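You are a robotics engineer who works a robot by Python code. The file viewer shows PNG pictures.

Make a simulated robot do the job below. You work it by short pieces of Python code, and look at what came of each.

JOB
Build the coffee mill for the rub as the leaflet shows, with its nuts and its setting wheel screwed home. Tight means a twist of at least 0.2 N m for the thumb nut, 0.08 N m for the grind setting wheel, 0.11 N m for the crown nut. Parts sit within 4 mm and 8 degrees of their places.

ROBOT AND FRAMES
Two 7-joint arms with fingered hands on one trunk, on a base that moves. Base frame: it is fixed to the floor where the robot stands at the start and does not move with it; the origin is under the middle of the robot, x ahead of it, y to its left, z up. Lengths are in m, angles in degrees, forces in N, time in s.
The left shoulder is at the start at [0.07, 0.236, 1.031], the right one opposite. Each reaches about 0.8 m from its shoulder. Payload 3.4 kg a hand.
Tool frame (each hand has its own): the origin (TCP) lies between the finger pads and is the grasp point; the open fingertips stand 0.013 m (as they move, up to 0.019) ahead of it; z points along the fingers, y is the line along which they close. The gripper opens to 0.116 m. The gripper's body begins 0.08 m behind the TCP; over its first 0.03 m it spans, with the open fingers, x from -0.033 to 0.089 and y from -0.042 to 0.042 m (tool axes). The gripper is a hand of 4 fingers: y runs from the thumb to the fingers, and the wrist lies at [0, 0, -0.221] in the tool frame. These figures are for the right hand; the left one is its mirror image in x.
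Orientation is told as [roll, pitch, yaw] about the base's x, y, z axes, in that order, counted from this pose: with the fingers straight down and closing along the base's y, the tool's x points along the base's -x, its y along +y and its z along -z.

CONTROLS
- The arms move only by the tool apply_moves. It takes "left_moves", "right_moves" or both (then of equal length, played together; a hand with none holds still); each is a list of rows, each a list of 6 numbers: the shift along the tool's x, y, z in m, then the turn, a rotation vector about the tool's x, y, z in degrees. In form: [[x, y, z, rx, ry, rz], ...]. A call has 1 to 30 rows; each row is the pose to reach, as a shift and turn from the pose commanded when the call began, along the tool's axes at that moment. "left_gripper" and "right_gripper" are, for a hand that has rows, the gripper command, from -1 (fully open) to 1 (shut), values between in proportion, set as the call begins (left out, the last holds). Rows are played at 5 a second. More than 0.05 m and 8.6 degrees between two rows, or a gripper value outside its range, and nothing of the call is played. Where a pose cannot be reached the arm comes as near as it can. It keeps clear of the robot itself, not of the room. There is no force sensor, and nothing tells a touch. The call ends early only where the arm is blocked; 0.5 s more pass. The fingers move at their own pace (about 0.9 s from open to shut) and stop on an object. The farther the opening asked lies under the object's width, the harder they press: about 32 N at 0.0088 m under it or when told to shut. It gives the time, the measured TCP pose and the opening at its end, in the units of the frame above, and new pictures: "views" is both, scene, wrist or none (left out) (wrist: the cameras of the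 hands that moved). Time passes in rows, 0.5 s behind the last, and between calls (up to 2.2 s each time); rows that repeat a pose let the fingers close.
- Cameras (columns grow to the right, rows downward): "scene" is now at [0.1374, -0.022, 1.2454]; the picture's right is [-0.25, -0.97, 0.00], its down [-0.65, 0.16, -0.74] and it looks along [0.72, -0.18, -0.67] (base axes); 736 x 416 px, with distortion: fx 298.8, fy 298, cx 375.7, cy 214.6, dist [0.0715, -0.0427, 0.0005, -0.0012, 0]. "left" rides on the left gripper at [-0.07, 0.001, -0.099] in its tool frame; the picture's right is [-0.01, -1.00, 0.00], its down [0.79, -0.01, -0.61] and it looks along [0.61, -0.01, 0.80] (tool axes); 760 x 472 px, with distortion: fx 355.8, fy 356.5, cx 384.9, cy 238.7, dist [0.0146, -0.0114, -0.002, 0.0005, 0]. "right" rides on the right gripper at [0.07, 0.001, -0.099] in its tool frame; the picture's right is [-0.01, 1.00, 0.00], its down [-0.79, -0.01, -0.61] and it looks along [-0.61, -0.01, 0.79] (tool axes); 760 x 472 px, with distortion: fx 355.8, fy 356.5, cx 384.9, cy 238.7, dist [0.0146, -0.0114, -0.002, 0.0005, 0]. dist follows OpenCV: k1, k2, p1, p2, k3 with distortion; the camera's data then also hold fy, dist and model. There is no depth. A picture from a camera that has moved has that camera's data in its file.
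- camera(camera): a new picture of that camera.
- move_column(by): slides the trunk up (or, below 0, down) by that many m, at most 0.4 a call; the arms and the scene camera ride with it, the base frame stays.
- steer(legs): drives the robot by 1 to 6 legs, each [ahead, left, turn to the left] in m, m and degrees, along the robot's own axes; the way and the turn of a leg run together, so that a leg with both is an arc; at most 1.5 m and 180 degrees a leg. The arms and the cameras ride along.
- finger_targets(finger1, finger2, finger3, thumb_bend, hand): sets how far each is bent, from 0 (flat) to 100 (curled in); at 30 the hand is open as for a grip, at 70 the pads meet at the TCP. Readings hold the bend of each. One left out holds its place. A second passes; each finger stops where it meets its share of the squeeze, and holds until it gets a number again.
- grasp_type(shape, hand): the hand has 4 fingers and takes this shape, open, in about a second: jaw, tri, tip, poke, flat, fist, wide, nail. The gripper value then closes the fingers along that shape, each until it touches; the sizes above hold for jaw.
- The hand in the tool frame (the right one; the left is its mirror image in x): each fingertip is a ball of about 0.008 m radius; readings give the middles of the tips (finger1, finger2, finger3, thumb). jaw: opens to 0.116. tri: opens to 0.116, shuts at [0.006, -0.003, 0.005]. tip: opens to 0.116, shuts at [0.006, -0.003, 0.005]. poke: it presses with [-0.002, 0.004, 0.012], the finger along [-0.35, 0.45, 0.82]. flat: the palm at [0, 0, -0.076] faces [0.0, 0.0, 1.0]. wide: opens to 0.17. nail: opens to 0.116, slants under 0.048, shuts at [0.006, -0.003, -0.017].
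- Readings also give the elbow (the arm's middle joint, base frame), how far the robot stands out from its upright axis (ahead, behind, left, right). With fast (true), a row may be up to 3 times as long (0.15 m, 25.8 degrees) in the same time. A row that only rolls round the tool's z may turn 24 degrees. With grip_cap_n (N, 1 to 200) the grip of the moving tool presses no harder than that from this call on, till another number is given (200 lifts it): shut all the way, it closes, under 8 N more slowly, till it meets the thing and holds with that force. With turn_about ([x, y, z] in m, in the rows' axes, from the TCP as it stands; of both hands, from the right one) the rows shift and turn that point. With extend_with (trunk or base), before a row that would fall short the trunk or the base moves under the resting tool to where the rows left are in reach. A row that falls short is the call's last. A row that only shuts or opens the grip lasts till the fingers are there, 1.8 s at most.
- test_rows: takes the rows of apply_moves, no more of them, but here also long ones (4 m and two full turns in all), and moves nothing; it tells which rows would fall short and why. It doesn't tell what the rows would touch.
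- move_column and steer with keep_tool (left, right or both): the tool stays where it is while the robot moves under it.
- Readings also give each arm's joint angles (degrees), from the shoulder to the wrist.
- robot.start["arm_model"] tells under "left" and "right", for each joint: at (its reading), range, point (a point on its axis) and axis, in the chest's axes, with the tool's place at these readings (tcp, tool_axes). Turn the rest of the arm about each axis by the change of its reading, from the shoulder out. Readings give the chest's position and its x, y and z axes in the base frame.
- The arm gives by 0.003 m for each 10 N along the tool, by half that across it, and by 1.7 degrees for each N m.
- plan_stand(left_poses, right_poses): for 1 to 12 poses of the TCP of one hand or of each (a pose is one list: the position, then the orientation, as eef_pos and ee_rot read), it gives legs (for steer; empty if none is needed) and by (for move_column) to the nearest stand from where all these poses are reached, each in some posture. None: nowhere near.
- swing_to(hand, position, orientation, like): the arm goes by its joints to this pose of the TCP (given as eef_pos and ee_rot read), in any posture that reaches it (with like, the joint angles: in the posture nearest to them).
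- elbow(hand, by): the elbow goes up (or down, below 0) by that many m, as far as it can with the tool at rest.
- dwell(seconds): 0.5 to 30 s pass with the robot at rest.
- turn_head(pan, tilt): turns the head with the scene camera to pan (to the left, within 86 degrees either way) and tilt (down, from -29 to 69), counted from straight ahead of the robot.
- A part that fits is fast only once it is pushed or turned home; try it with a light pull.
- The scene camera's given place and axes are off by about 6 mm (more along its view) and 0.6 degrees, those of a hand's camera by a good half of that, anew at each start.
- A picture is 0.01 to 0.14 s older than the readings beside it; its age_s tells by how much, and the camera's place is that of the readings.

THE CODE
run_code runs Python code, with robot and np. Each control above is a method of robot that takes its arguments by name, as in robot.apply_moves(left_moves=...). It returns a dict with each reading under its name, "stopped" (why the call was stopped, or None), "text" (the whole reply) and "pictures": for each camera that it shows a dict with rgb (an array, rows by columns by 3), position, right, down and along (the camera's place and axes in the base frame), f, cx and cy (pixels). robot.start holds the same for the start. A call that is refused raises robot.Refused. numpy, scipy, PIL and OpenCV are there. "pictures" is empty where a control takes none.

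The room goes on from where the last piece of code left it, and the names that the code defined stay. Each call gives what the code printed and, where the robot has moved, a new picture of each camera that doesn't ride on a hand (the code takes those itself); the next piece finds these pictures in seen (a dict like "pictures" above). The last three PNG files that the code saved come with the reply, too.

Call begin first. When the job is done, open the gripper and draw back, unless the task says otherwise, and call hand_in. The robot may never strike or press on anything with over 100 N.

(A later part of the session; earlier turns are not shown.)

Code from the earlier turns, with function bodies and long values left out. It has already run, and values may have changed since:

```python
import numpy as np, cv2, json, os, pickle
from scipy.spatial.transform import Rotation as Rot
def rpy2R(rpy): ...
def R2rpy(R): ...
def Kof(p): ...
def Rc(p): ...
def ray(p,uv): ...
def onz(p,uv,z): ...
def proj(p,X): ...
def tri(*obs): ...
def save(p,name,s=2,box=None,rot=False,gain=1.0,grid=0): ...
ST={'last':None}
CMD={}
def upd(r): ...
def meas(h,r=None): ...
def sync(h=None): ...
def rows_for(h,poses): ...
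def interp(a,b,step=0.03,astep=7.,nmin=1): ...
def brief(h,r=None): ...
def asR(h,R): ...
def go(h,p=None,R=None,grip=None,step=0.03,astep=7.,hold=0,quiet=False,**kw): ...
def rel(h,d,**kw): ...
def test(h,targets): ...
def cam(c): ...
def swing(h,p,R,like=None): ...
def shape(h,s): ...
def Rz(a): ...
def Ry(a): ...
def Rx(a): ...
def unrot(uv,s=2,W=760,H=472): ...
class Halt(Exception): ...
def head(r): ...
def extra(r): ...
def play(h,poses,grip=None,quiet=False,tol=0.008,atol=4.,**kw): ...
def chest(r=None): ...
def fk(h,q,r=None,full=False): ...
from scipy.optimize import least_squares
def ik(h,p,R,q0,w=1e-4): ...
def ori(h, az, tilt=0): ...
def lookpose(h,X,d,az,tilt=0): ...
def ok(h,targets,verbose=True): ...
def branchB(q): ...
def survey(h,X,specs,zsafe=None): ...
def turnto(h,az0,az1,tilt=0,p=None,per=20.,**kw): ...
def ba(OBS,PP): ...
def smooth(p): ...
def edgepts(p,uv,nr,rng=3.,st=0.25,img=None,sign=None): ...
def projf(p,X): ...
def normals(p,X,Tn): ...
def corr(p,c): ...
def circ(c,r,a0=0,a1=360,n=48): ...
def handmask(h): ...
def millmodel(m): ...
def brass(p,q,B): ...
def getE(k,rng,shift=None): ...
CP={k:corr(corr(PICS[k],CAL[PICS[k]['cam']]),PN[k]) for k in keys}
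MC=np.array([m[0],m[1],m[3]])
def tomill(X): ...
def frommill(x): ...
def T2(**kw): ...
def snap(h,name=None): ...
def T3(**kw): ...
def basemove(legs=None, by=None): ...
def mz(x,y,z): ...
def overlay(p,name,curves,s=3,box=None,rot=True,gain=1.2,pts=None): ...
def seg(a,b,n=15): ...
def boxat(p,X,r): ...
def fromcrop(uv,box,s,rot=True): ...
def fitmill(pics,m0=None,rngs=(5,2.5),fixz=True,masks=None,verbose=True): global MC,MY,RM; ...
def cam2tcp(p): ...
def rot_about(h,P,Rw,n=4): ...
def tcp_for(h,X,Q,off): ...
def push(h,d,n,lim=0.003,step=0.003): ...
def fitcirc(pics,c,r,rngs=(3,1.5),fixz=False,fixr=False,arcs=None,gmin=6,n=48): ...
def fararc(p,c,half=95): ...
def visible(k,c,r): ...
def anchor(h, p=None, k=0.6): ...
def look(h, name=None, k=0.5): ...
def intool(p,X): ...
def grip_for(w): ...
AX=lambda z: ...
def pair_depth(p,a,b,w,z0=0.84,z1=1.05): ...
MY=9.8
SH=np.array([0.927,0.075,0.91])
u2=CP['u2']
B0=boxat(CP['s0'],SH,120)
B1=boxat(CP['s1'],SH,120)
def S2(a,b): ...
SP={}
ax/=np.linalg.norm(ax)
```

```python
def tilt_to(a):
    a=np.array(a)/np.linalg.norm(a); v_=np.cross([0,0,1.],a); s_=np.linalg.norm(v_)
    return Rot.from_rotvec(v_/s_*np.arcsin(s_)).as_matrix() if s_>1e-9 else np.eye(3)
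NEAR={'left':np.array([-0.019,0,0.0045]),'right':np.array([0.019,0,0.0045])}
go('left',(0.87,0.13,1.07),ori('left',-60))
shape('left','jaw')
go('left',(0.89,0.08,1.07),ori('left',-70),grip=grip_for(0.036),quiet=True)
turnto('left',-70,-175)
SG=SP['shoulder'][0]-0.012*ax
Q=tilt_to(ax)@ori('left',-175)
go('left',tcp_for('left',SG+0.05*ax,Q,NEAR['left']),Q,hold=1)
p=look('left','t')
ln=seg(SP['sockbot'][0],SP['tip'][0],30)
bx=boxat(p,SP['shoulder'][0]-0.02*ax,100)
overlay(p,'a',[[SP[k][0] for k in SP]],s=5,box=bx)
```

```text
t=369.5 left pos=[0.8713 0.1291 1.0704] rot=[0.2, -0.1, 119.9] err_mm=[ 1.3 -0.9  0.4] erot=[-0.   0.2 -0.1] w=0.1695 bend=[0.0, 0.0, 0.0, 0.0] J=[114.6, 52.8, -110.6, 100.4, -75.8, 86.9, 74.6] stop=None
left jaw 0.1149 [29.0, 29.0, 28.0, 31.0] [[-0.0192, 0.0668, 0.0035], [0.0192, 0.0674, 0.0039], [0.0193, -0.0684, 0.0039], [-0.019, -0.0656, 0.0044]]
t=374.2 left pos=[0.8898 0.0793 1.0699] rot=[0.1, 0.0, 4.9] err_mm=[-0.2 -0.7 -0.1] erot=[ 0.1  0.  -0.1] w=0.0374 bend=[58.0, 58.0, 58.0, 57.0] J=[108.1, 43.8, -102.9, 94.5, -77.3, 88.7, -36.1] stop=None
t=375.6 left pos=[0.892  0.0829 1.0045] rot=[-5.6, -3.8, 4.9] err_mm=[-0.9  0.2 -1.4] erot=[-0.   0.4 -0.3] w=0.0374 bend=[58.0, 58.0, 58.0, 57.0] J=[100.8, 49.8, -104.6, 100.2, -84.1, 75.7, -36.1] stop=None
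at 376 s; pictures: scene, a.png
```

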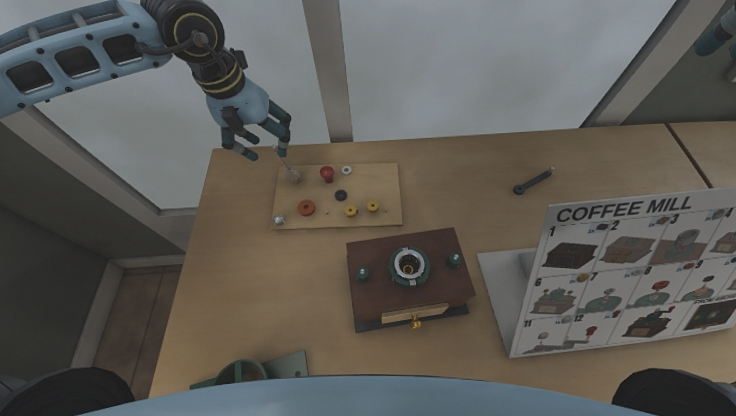

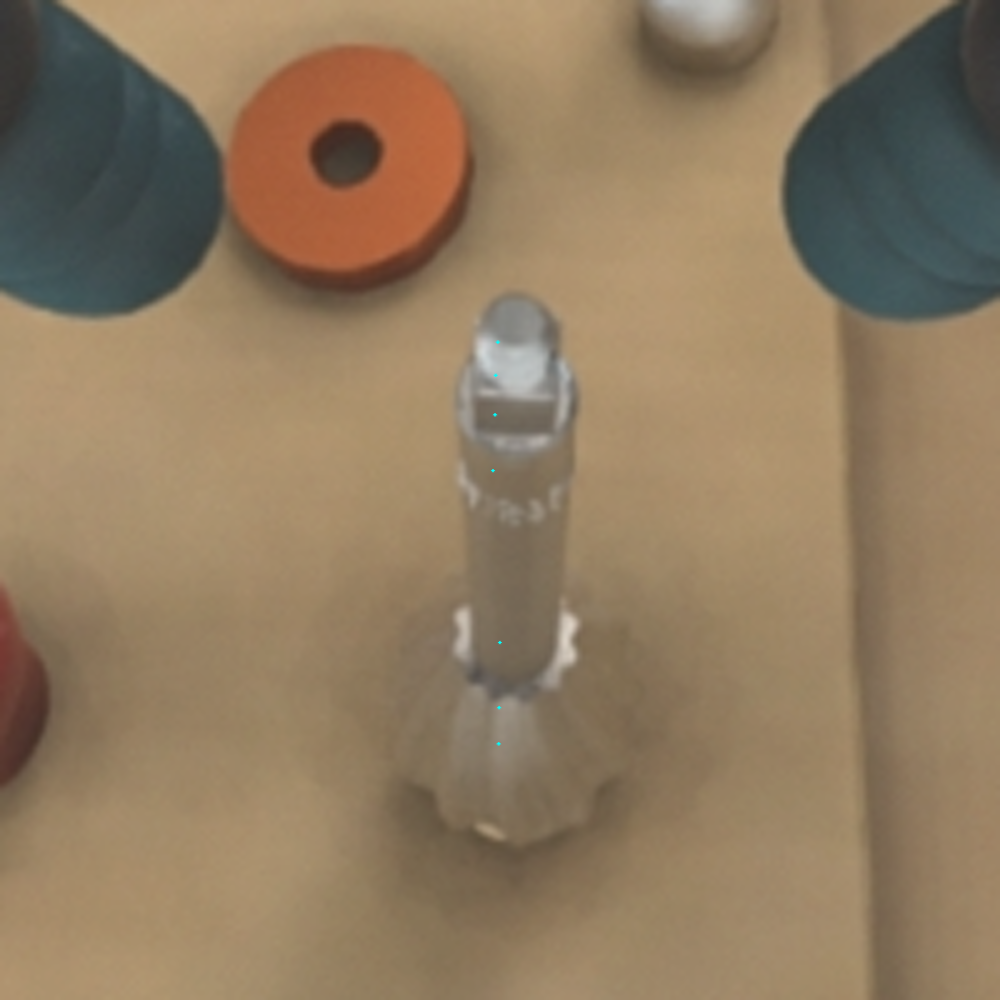

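```python
tip=onz(p,fromcrop((517,324),bx,5),0.979); sh=onz(p,fromcrop((517,398),bx,5),0.9651); ct=onz(p,fromcrop((516,640),bx,5),0.8968)
print(tip,sh,ct,intool(p,tip),intool(p,sh),intool(p,ct))
print(tri((p,fromcrop((517,398),bx,5)),(CP['s0'],fromcrop((192+240,160),B0,4)),(CP['s1'],fromcrop((775-240,155),B1,4))))
SG=0.7*sh+0.3*SP['shoulder'][0]+np.array([0,0.0005,0])-0.012*ax
go('left',tcp_for('left',SG,Q,NEAR['left']),Q,step=0.012,hold=1)
p=look('left','t',k=0)
bx=boxat(p,SG,100)
overlay(p,'a',[[p['T']+p['TQ']@(NEAR['left']+[0,0,dz]) for dz in [-0.026,-0.012,0,0.056]]],s=5,box=bx)
```

```text
[0.9124 0.0835 0.979 ] [0.9138 0.0823 0.9651] [0.9204 0.0762 0.8968] [-0.0178  0.0018  0.0272] [-0.0182  0.0019  0.0412] [-0.0196  0.002   0.1101]
(array([0.9143, 0.0815, 0.9654]), [0.0009, 0.001, 0.0004])
t=377.1 left pos=[0.8962 0.0802 0.9568] rot=[-5.7, -3.7, 5.0] err_mm=[0.3 0.3 0.5] erot=[-0.1  0.5 -0.2] w=0.0374 bend=[58.0, 58.0, 58.0, 57.0] J=[95.6, 47.9, -107.2, 98.1, -87.9, 69.7, -35.8] stop=None
at 377 s; pictures: scene, a.png
```

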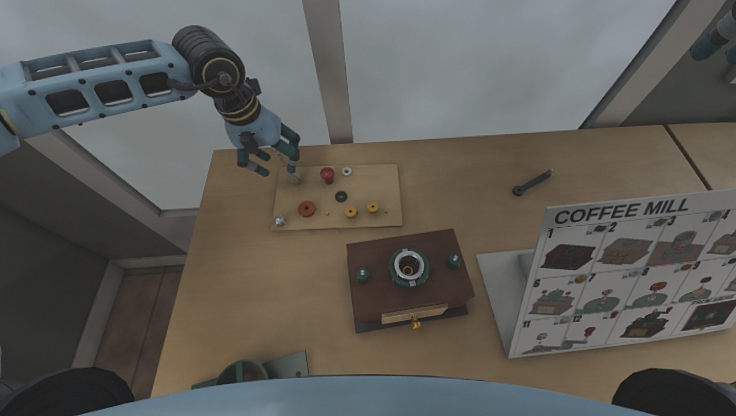

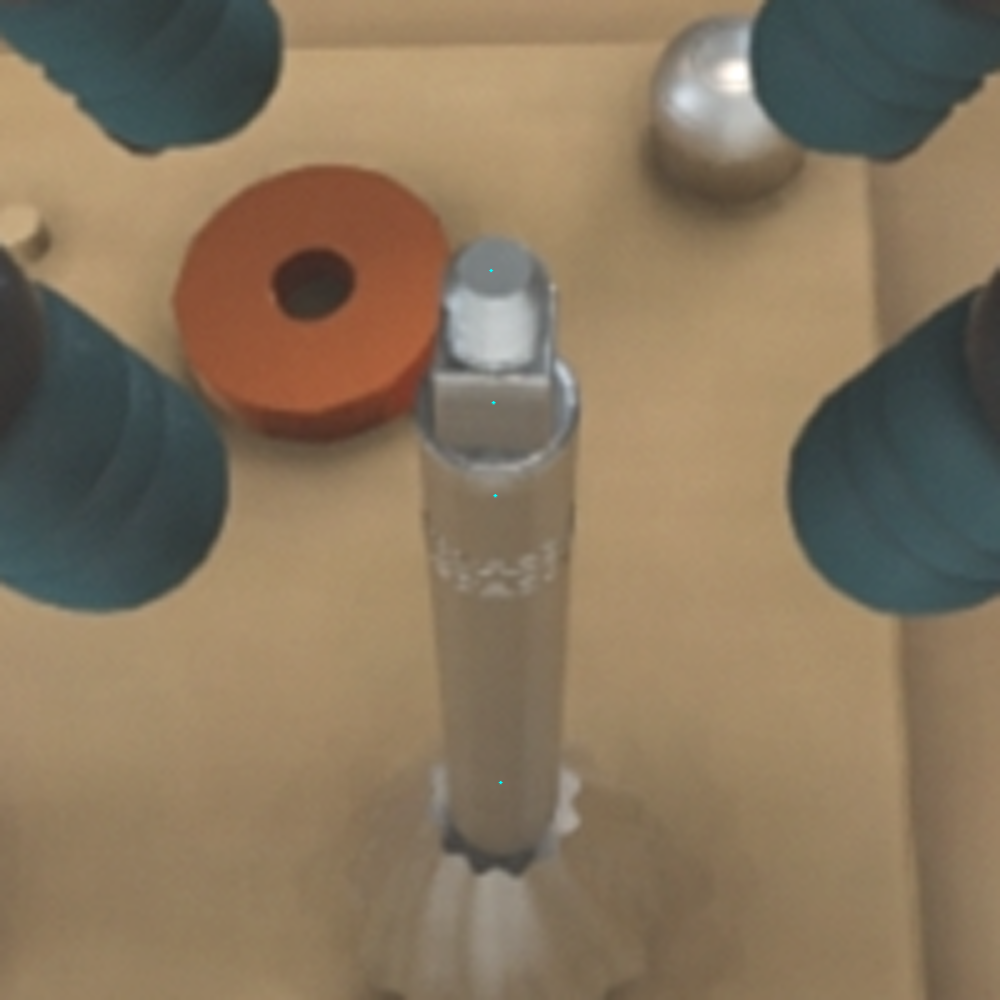

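```python
go('left',grip=1,hold=4,grip_cap_n=24); print(ST['last']['left_fingertips'])
p1=look('left',k=0)
push('left',0.03*ax,3,step=0.004)
rel('left',[0,0,0.06],step=0.015,quiet=True)
p2=look('left',k=0)
go('left',CMD['left'][0]+[0,0,0.06],ori('left',-175),step=0.015,astep=2,hold=2); print(ST['last']['left_fingertips'])
p3=look('left')
bx=(305,20,465,340)
save(np.hstack([overlay(q_,None,[[q_['T']+q_['TQ']@(NEAR['left']+[0,0,dz]) for dz in [-0.026,-0.012,0,0.056,0.084]]],s=3,box=bx) for q_ in (p1,p2,p3)]),'a',s=1)
```

```text
t=379.7 left pos=[0.8962 0.08   0.9568] rot=[-5.7, -3.7, 5.0] err_mm=[0.3 0.1 0.5] erot=[-0.1  0.5 -0.2] w=0.0044 bend=[68.0, 72.0, 71.0, 68.0] J=[95.7, 47.9, -107.2, 98.1, -87.9, 69.7, -35.7] stop=None
[[-0.0189, 0.0118, 0.0036], [0.0193, 0.0039, 0.003], [0.0199, -0.0075, 0.0031], [-0.0187, -0.0089, 0.0035]]
lag mm [-0.4, -0.7, -1.0]
t=383.0 left pos=[0.894  0.0827 0.9851] rot=[-5.6, -3.8, 5.0] err_mm=[ 0.5  0.1 -0.9] erot=[-0.   0.4 -0.2] w=0.0048 bend=[68.0, 73.0, 71.0, 69.0] J=[98.3, 49.3, -105.4, 99.4, -85.9, 73.3, -36.1] stop=None
t=385.8 left pos=[0.8934 0.0845 1.1065] rot=[0.0, 0.1, 4.9] err_mm=[-0.1  1.9  0.5] erot=[-0.   0.1 -0.1] w=0.0045 bend=[69.0, 73.0, 71.0, 69.0] J=[111.3, 43.1, -101.2, 91.6, -74.6, 93.1, -37.7] stop=None
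[[-0.0182, 0.0115, 0.0035], [0.0193, 0.0039, 0.003], [0.0188, -0.0072, 0.0031], [-0.0189, -0.0085, 0.0027]]
at 386 s; pictures: scene, a.png
```

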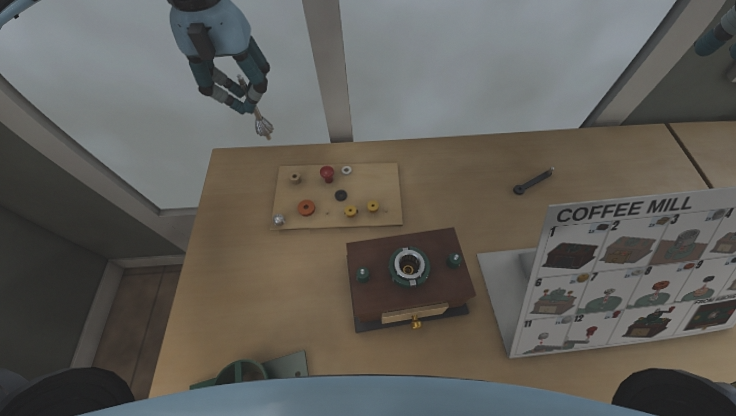

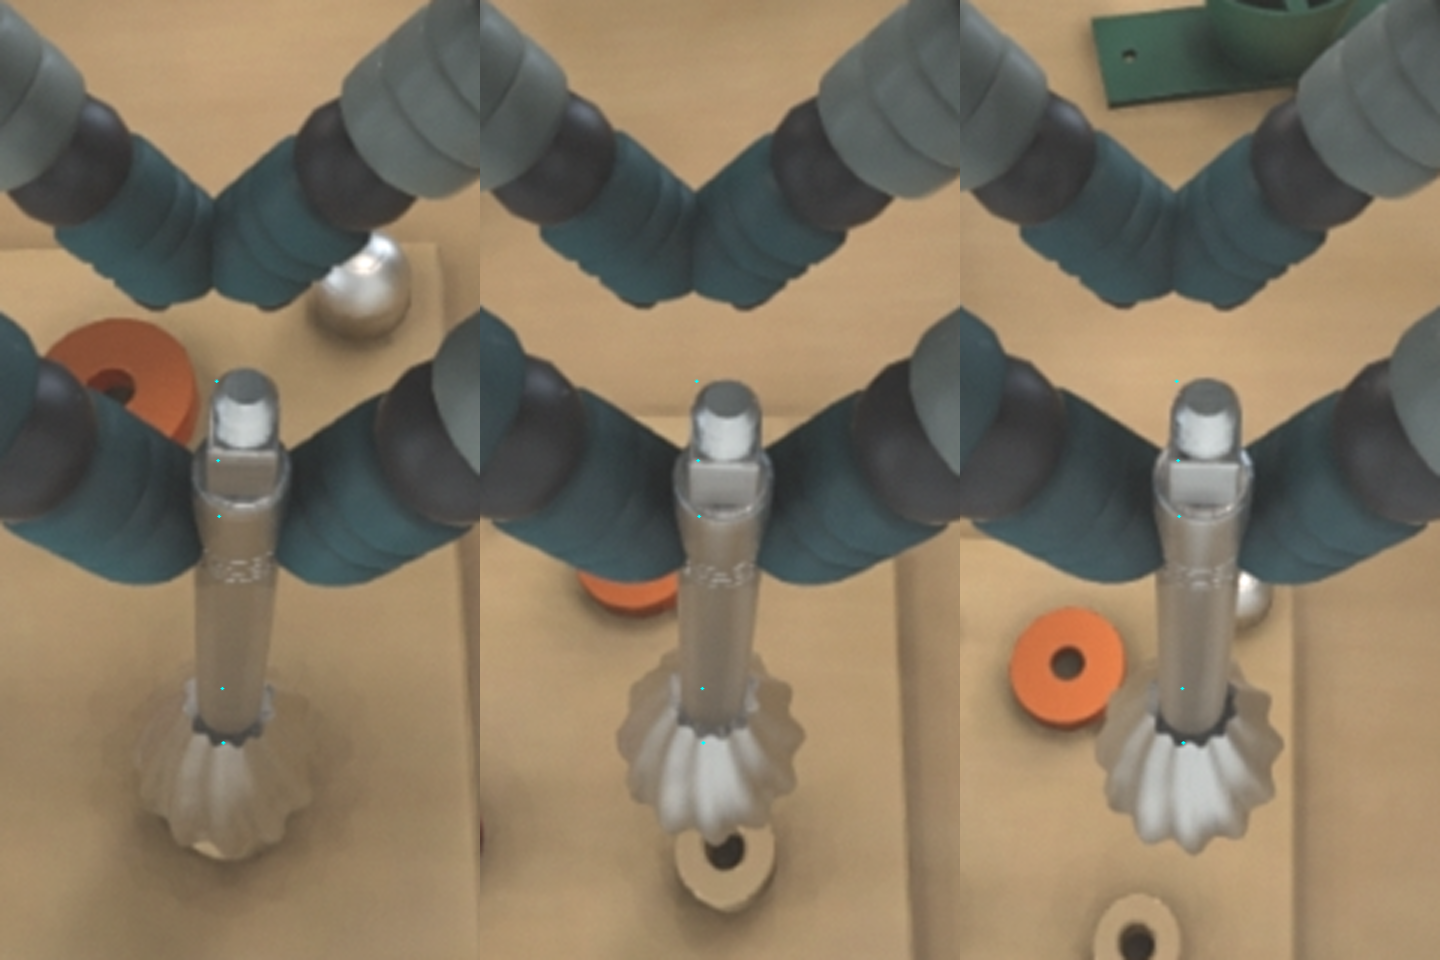

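```python
AZ=MY-180; Q=ori('left',AZ)
go('left',tcp_for('left',AX(1.11),Q,NEAR['left']),Q,step=0.02)
go('left',tcp_for('left',AX(1.075),Q,NEAR['left']),Q,step=0.01,hold=1)
pp,Qr=lookpose('right',AX(0.985),0.25,145,-25); print(pp)
way=[((0.78,-0.36,1.24),ori('right',145)),(pp+[0,0,0.12],Qr),(pp,Qr)]
print(ok('right',way))
for a,b in way:
    go('right',a,b); print(ST['last']['right_elbow'])
p=look('left','t'); r_=look('right','t2')
save(r_,'a',rot=True,gain=1.3); save(p,'b',rot=True,gain=1.1)
```

```text
t=389.9 left pos=[ 0.663  -0.1743  1.1138] rot=[0.4, 0.2, 9.7] err_mm=[-0.6 -0.7 -0.7] erot=[ 0.4  0.3 -0.1] w=0.0049 bend=[69.0, 73.0, 71.0, 69.0] J=[118.2, 7.3, -90.9, 111.6, -62.7, 82.7, 21.9] stop=None
t=391.2 left pos=[ 0.6639 -0.1736  1.0805] rot=[0.1, 0.3, 9.5] err_mm=[0.3 0.  1. ] erot=[ 0.   0.3 -0.3] w=0.0049 bend=[69.0, 73.0, 71.0, 69.0] J=[115.6, 6.7, -94.5, 113.7, -66.8, 78.9, 23.3] stop=None
[ 0.7768 -0.2384  1.0394]
True
t=393.4 right pos=[ 0.7799 -0.3615  1.2401] rot=[0.0, 0.3, 145.1] err_mm=[-0.1 -1.5  0.1] erot=[-0.2 -0.2  0.1] w=0.1158 bend=[30.0, 30.0, 30.0, 30.0] J=[144.5, 55.9, -112.4, 106.4, -55.6, 104.9, -6.1] stop=None
[0.5703, -0.562, 1.3697]
t=395.0 right pos=[ 0.7781 -0.2374  1.1592] rot=[0.0, -25.1, 144.9] err_mm=[ 1.3  1.  -0.2] erot=[ 0.1  0.1 -0.1] w=0.1158 bend=[30.0, 30.0, 30.0, 30.0] J=[125.6, 42.1, -112.1, 99.6, -39.3, 90.2, -2.9] stop=None
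[0.6484, -0.514, 1.3523]
t=396.4 right pos=[ 0.7781 -0.2371  1.0391] rot=[0.0, -25.2, 144.9] err_mm=[ 1.3  1.3 -0.3] erot=[ 0.1  0.2 -0.1] w=0.1158 bend=[30.0, 30.0, 30.0, 30.0] J=[116.6, 42.4, -120.7, 105.2, -47.9, 75.2, -6.6] stop=None
[0.661, -0.5162, 1.3214]
at 396 s; pictures: scene, a.png, b.png
```

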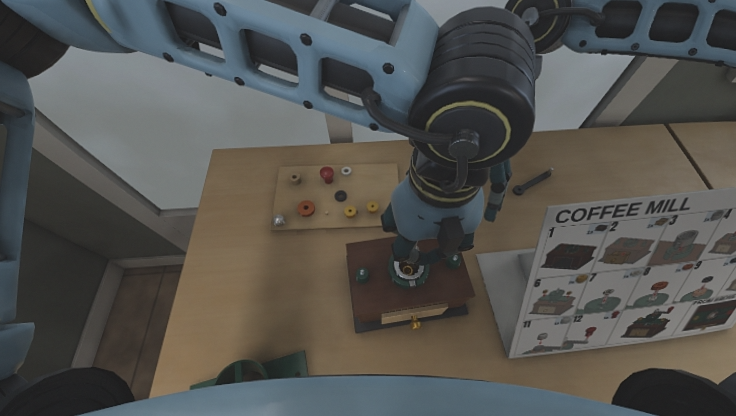

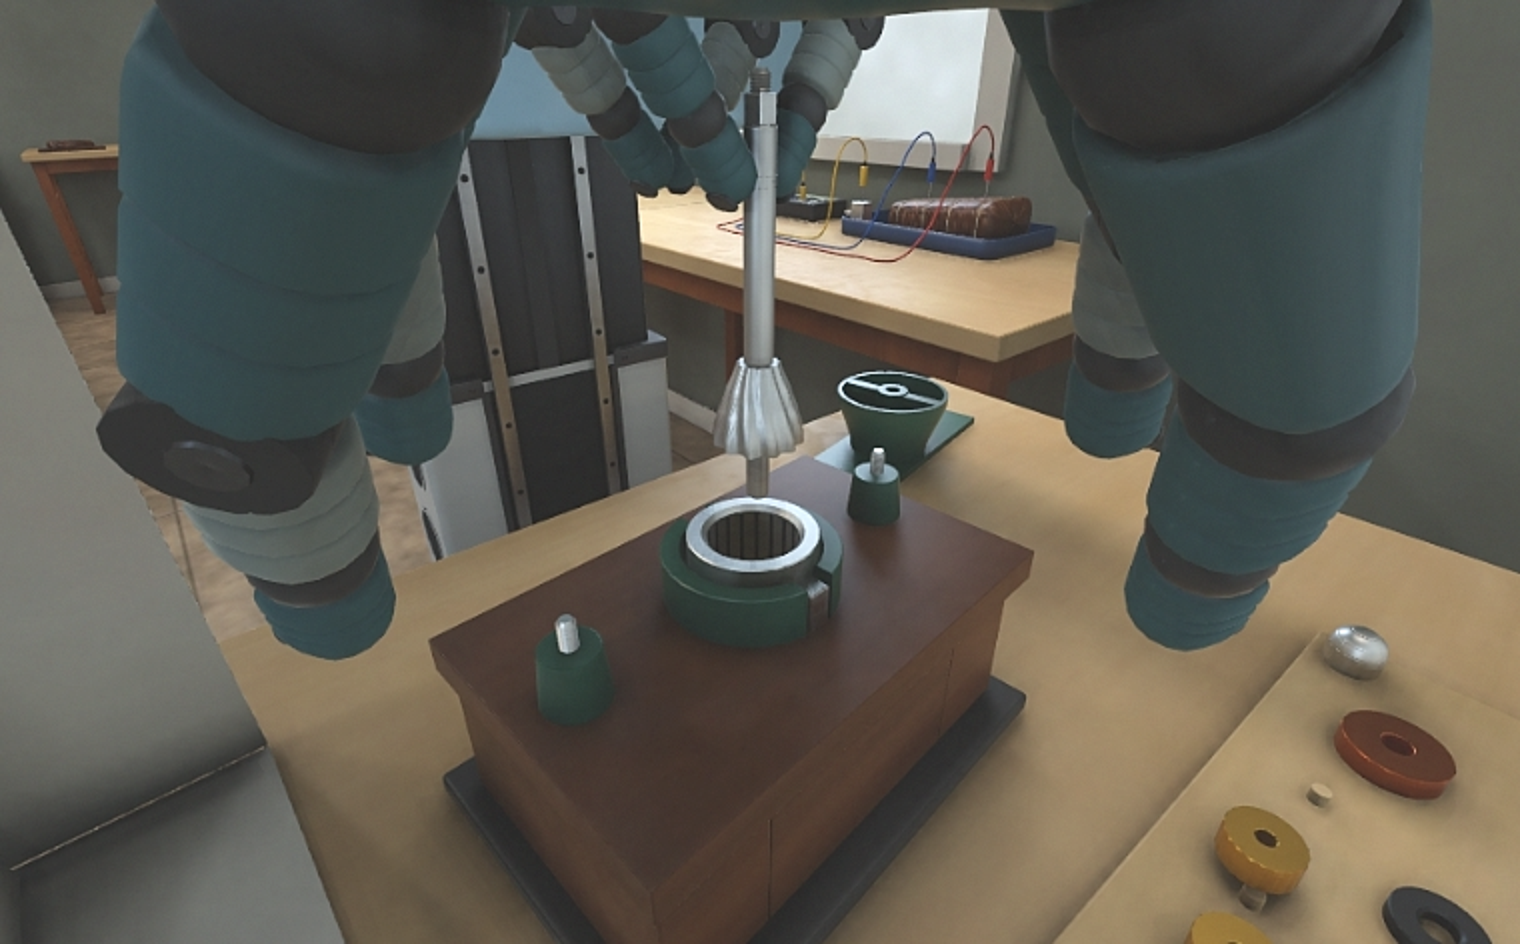

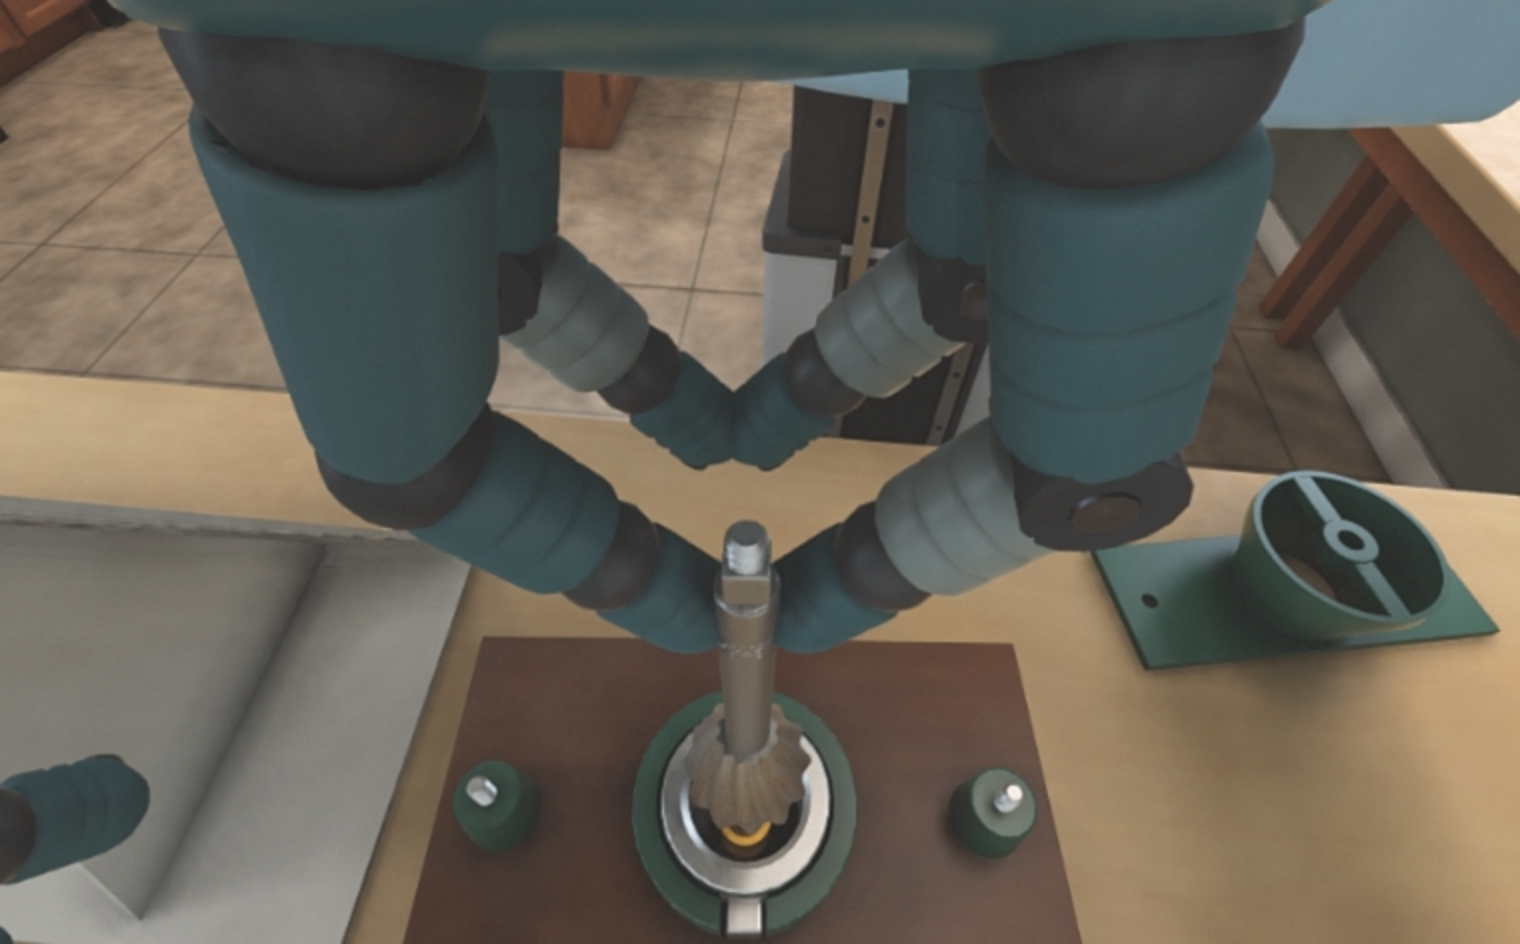

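```python
def register(p,clicks=(),circles=(),edges=True,rngs=(5,2.5,1.5),verbose=True):
    q=dict(p); t=np.zeros(3); smooth(p); q['_s']=p['_s']
    for rng in rngs:
        q['position']=p['position']+t; Xs=[];Es=[];Ns=[]
        if edges:
            X,Tn,N=millmodel([MC[0],MC[1],np.radians(MY),0.9275,0.063,0.1]); uv,nr=normals(q,X,Tn); e,g,good=edgepts(q,uv,nr,rng)
            hid=((q['position']-X)*N).sum(1)<0.002
            ui=np.clip(projf(q,X-N*0.004).round().astype(int),0,[759,471]); c=smooth(p)[ui[:,1],ui[:,0]]
            good&=(c[:,0]>1.15*c[:,1])&(c[:,1]<1.3*c[:,2])&(g>8)&hid&((X-q['position'])@q['along']>0.03)
            Xs.append(X[good]);Es.append(e[good]);Ns.append(nr[good])
        for c,r,a in circles:
            X,Tn=circ(c,r,*a,n=24); uv,nr=normals(q,X,Tn); e,g,good=edgepts(q,uv,nr,rng); good&=g>6
            Xs.append(X[good]);Es.append(e[good]);Ns.append(nr[good])
        for X,uv in clicks:
            for k in range(3):
                Xs.append(np.array([X,X]));Es.append(np.array([uv,uv]));Ns.append(np.eye(2))
        X,E,N=np.vstack(Xs),np.vstack(Es),np.vstack(Ns)
        def f(t):
            q['position']=p['position']+t; return np.r_[((projf(q,X)-E)*N).sum(1),t/0.003]
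        s=least_squares(f,t,loss='cauchy',f_scale=0.6,x_scale=1e-3); t=s.x
    q['position']=p['position']+t; q['dt']=t
    if 'T' in p: q['T']=p['T']+t
    if verbose: print('reg',p['cam'],(t*1000).round(1),len(X),np.sqrt(np.median(s.fun**2)).round(2))
    return q
STL=lambda: mz(-0.003,0.078,0.9585); STR=lambda: mz(-0.003,-0.078,0.9585)
pl=register(p,[(STR(),unrot((477,789))),(STL(),unrot((1014,792)))],[(AX(0.9477),0.0338,(0,360))])
pr=register(r_,[(STR(),unrot((566,620))),(STL(),unrot((878,451)))],[(AX(0.9535),0.0245,(0,360))])
A=AX(0)
for nme,a,b in [('tip',(747,531),(760,68)),('shoulder',(746,594),(761,122)),('conetop',(748,738),(759,361)),('conebot',(749,775),(759,436))]:
    X,e=tri((pl,unrot(a)),(pr,unrot(b))); print(nme,X,((X-A)[:2]*1000).round(1),e)
o,d=ray(pr,unrot((758,493))); t_=((A-o)[:2]@d[:2])/(d[:2]@d[:2]); print('pin',o+t_*d-A)
print(pl['T']+pl['TQ']@NEAR['left']-A)
```

```text
reg left [ 1.3 -0.8  0.9] 61 0.16
reg right [ 0.3  0.3 -1. ] 48 0.22
tip [ 0.6849 -0.1699  1.1012] [2.6 0.5] [0.0004, 0.0004]
shoulder [ 0.6867 -0.17    1.0881] [4.4 0.4] [0.001, 0.001]
conetop [ 0.6858 -0.1695  1.0193] [3.5 0.9] [0.0008, 0.0008]
conebot [ 0.6863 -0.1693  0.9928] [4.  1.1] [0.0012, 0.0012]
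pin [0.0012 0.0016 0.9695]
[ 0.0018 -0.0012  1.0763]
at 396 s; pictures: none, as the robot has not moved
```

```python
def lat(p,uv,A):
    # lateral miss of a pixel's ray from the vertical axis through A: (unit normal, offset, height at closest approach)
    o,d=ray(p,uv); h=d[:2]/np.linalg.norm(d[:2]); n_=np.array([-h[1],h[0]]); t_=((A-o)[:2]@d[:2])/(d[:2]@d[:2])
    return n_,(o-A)[:2]@n_,o[2]+t_*d[2]
def off2(A,*obs):
    L=[lat(p,uv,A) for p,uv in obs]; return np.linalg.lstsq(np.array([l[0] for l in L]),np.array([l[1] for l in L]),rcond=None)[0],[round(l[2],4) for l in L],[round(l[1]*1000,1) for l in L]
for nme,a,b in [('tip',(747,531),(760,68)),('shoulder',(746,594),(761,122)),('conetop',(748,738),(759,361)),('conebot',(749,775),(759,436))]:
    print(nme,off2(A,(pl,unrot(a)),(pr,unrot(b))))
d=off2(A,(pl,unrot((749,775))),(pr,unrot((758,480))))[0]; print(d)
rel('left',np.r_[-d,-0.015],step=0.004,quiet=True)
rel('left',[0,0,-0.018],step=0.004,hold=2)
p=look('left','t',k=0); r_=look('right','t2',k=0)
pl=register(p,[],[(AX(0.9477),0.0338,(0,360))]); pr=register(r_,[(STR(),unrot((566,620))),(STL(),unrot((878,451)))],[(AX(0.9535),0.0245,(0,360))])
axis=seg(AX(0.93),AX(1.07),29)
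b1=boxat(pl,AX(0.98),90); b2=boxat(pr,AX(0.98),90)
save(np.hstack([overlay(pl,None,[axis,circ(AX(0.9535),0.0245)[0]],s=4,box=b1),overlay(pr,None,[axis,circ(AX(0.9535),0.0245)[0]],s=4,box=b2)]),'a',s=1)
```

```text
tip (array([0.0019, 0.0006]), [np.float64(1.0965), np.float64(1.1014)], [np.float64(-0.3), np.float64(-1.6)])
shoulder (array([0.0025, 0.0006]), [np.float64(1.078), np.float64(1.0883)], [np.float64(-0.2), np.float64(-2.0)])
conetop (array([0.0018, 0.0011]), [np.float64(1.0052), np.float64(1.0187)], [np.float64(-0.8), np.float64(-2.0)])
conebot (array([0.0016, 0.0015]), [np.float64(0.973), np.float64(0.9919)], [np.float64(-1.2), np.float64(-2.2)])
[0.0013 0.0014]
t=399.1 left pos=[ 0.6611 -0.1755  1.0471] rot=[0.1, 0.3, 9.5] err_mm=[-1.7 -0.1  0.2] erot=[ 0.   0.3 -0.3] w=0.0049 bend=[69.0, 73.0, 71.0, 69.0] J=[113.2, 5.1, -98.3, 115.0, -70.9, 75.2, 25.3] stop=None
reg left [ 0.2 -0.7  0. ] 45 0.2
reg right [ 0.3  0.3 -0.9] 43 0.22
at 399 s; pictures: scene, a.png
```

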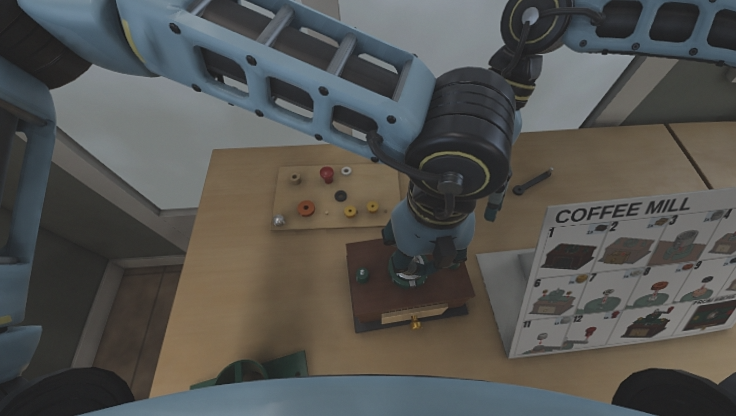

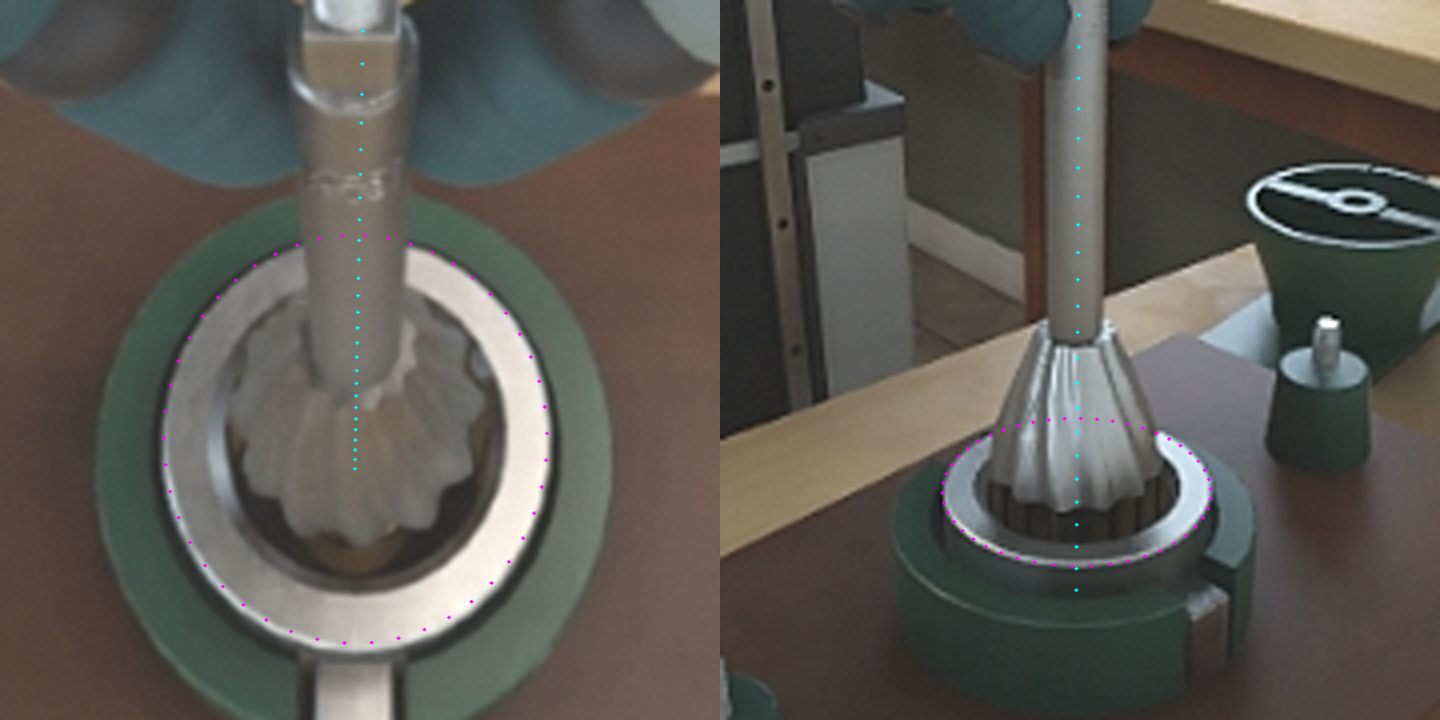

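```python
push('left',[0,0,-0.024],6,lim=0.003,step=0.002)
def both(zc=0.98,r=90,s=4,name='a',curves=None):
    global pl,pr,b1,b2
    p=look('left','t',k=0); r_=look('right','t2',k=0)
    pl=register(p,[],[(AX(0.9477),0.0338,(0,360))]); pr=register(r_,[],[(AX(0.9535),0.0245,(0,360))])
    b1=boxat(pl,AX(zc),r); b2=boxat(pr,AX(zc),r)
    cv=curves or [seg(AX(0.93),AX(1.07),15)]
    save(np.hstack([overlay(pl,None,cv,s=s,box=b1),overlay(pr,None,cv,s=s,box=b2)]),name,s=1)
both(name='a')
push('left',[0,0,-0.012],6,lim=0.002,step=0.002)
both(name='b')
```

```text
lag mm [-0.4, 0.5, -0.2, 0.3, -0.7, -1.5]
t=403.7 left pos=[ 0.6626 -0.1752  1.0244] rot=[0.1, 0.3, 9.5] err_mm=[-0.2  0.2  1.5] erot=[ 0.   0.3 -0.3] w=0.0048 bend=[69.0, 73.0, 71.0, 69.0] J=[111.3, 4.2, -101.2, 115.2, -73.9, 72.8, 26.1] stop=None
reg left [ 1.2 -1.   0.8] 38 0.27
reg right [-0.2  0.6 -1.5] 34 0.21
lag stop
lag mm [-0.6, -1.1, -1.6, -1.0, -2.0, -4.8]
t=406.9 left pos=[ 0.6617 -0.1757  1.0157] rot=[0.1, -0.1, 9.6] err_mm=[-1.1 -0.3  4.8] erot=[ 0.1 -0.1 -0.2] w=0.0049 bend=[69.0, 73.0, 71.0, 69.0] J=[110.8, 3.6, -102.3, 115.3, -75.4, 71.9, 26.7] stop=None
reg left [ 0.1  0.8 -0.4] 18 0.12
reg right [-0.5  0.7 -1.3] 34 0.23
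at 407 s; pictures: scene, a.png, b.png
```

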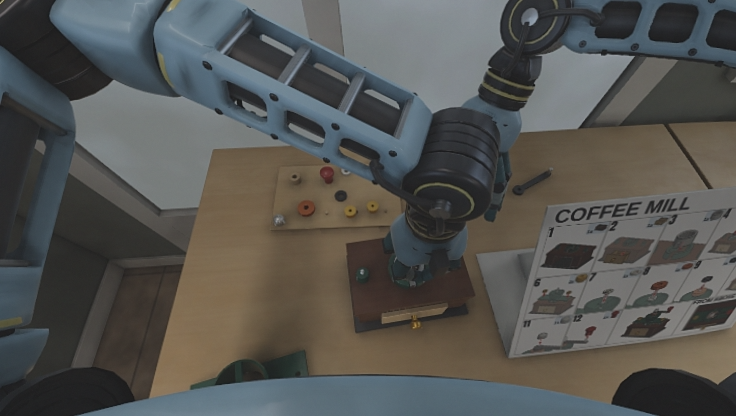

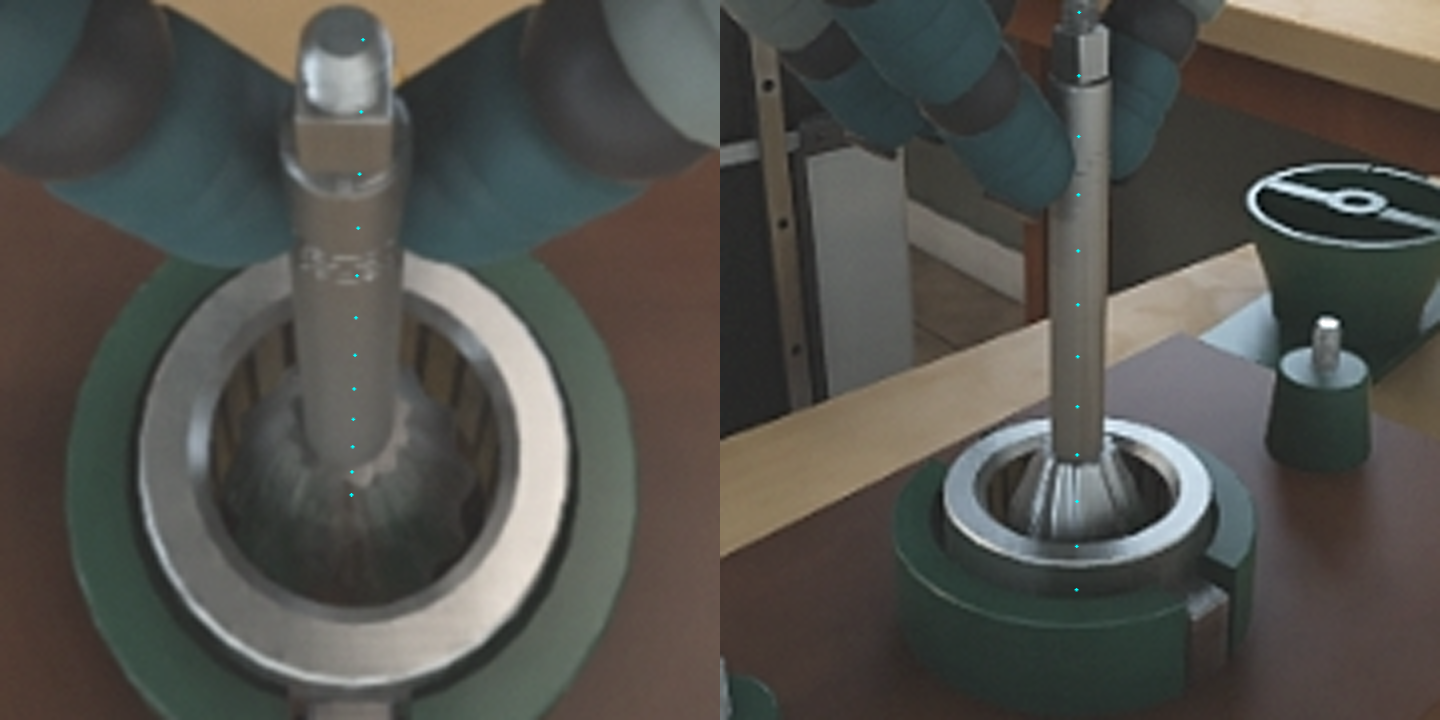

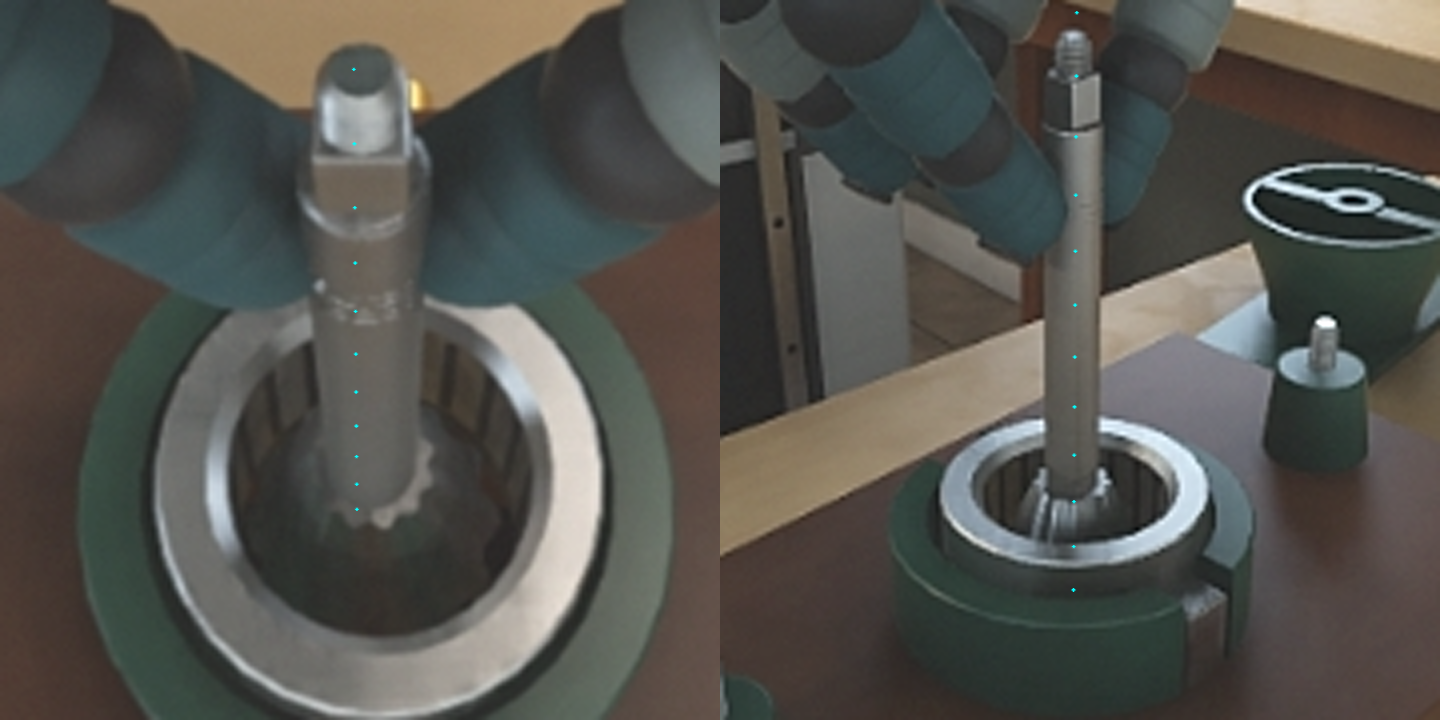

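```python
rel('left',[0,0,0.003],step=0.002,quiet=True)
go('left',grip=grip_for(0.012),hold=3,quiet=True)
go('left',grip=grip_for(0.04),hold=2)
rel('left',[0,0,0.06],step=0.012,hold=2)
both(zc=0.99,r=100,s=4,name='a')
```

```text
t=410.4 left pos=[ 0.6613 -0.175   1.0139] rot=[0.0, 0.2, 9.7] err_mm=[-1.5  0.4 -0. ] erot=[-0.   0.2 -0.1] w=0.0398 bend=[56.0, 56.0, 56.0, 56.0] J=[110.6, 3.7, -102.3, 115.4, -75.3, 71.8, 26.7] stop=None
t=412.0 left pos=[ 0.662  -0.1752  1.0735] rot=[0.0, 0.2, 9.7] err_mm=[-0.8  0.2 -0.4] erot=[-0.   0.2 -0.1] w=0.04 bend=[56.0, 56.0, 56.0, 56.0] J=[115.7, 6.0, -95.2, 113.9, -67.1, 77.9, 23.9] stop=None
reg left [ 1.  -1.2  0.9] 48 0.22
reg right [-0.1  0.6 -1.4] 35 0.28
at 412 s; pictures: scene, a.png
```

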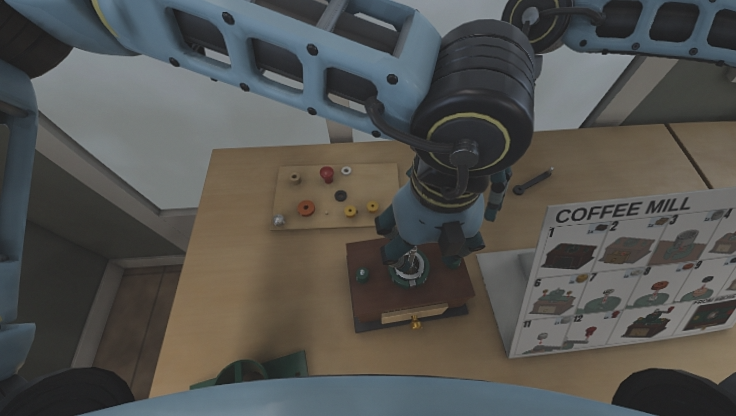

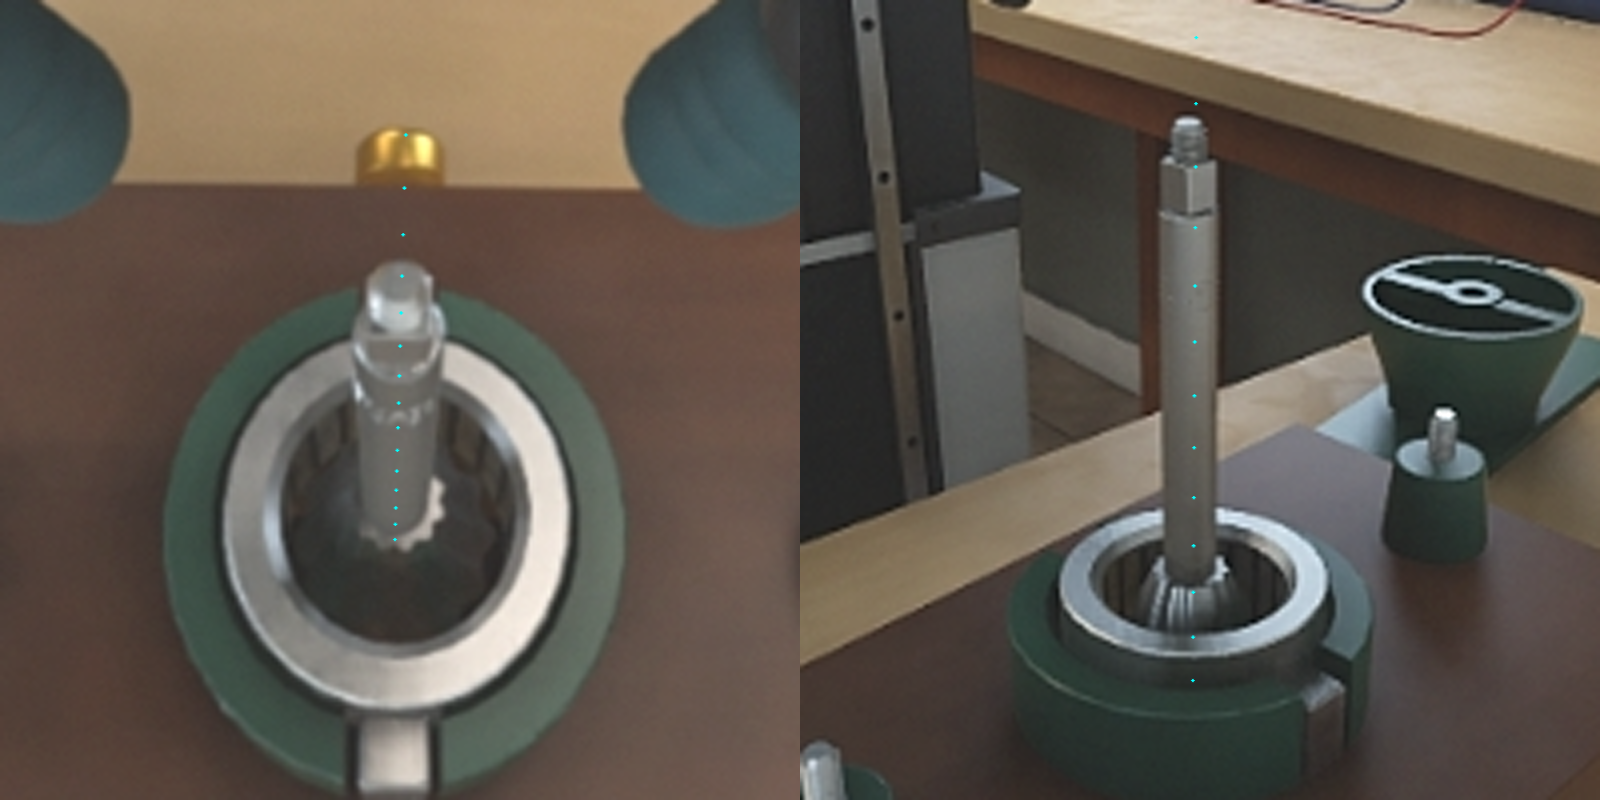

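```python
print(off2(AX(0),(pl,fromcrop((399,283),b1,4)),(pr,fromcrop((1187-800,121),b2,4))), lat(pr,fromcrop((1188-800,208),b2,4),AX(0)), lat(pr,fromcrop((1188-800,159),b2,4),AX(0)))
OBSR=(CMD['right'][0].copy(),CMD['right'][1].copy())
rel('right',[0.02,0,0.14],quiet=True)
go('right',(0.80,-0.36,1.25),ori('right',145))
rel('left',[0,0,0.06],quiet=True)
go('left',(0.72,0.05,1.14),ori('left',-163.6),grip=-1)
basemove([[-0.125,0,0]])
HP=np.array([0.506,0.0883,0.890])
go('left',HP+[0,0,0.14],ori('left',-163.6))
go('left',HP+[0,0,0.06],ori('left',-163.6),hold=1)
p=look('left','t',k=0.8)
save(p,'a',rot=True,gain=1.2)
```

```text
(array([-0.0016, -0.0005]), [np.float64(1.0381), np.float64(1.0372)], [np.float64(0.2), np.float64(1.3)]) (array([-0.5807, -0.8141]), np.float64(0.00110611399614323), np.float64(1.0232004809706905)) (array([-0.5806, -0.8142]), np.float64(0.0011283527989783537), np.float64(1.0311980721268166))
t=415.0 right pos=[ 0.8004 -0.3603  1.2515] rot=[-0.1, 0.2, 144.8] err_mm=[ 0.4 -0.3  1.5] erot=[-0.  -0.2 -0.2] w=0.1158 bend=[30.0, 30.0, 30.0, 30.0] J=[143.6, 52.1, -112.7, 100.0, -55.4, 105.3, -8.7] stop=None
t=418.2 left pos=[0.7194 0.05   1.1402] rot=[-0.1, 0.3, 16.1] err_mm=[-0.6 -0.   0.2] erot=[-0.2  0.3 -0.3] w=0.1153 bend=[30.0, 30.0, 30.0, 31.0] J=[118.4, 56.3, -92.0, 130.0, -63.8, 96.3, 1.0] stop=None
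[0.2636, -0.118, 0.1] None [0.2698, -0.1153, 1.2339] []
t=420.8 left pos=[0.5507 0.0683 1.0877] rot=[0.2, 0.2, 16.1] err_mm=[ 44.7 -20.   57.7] erot=[ 0.1  0.2 -0.3] w=0.1153 bend=[30.0, 30.0, 30.0, 31.0] J=[114.5, 65.3, -94.6, 144.0, -69.7, 92.3, 4.8] stop=None
Traceback (most recent call last):
  File "code71", line 9, in <module>
    go('left',HP+[0,0,0.14],ori('left',-163.6))
    ~~^^^^^^^^^^^^^^^^^^^^^^^^^^^^^^^^^^^^^^^^^
Halt: stopped=None e=0.0757 ea=0.4
at 421 s; pictures: scene
```

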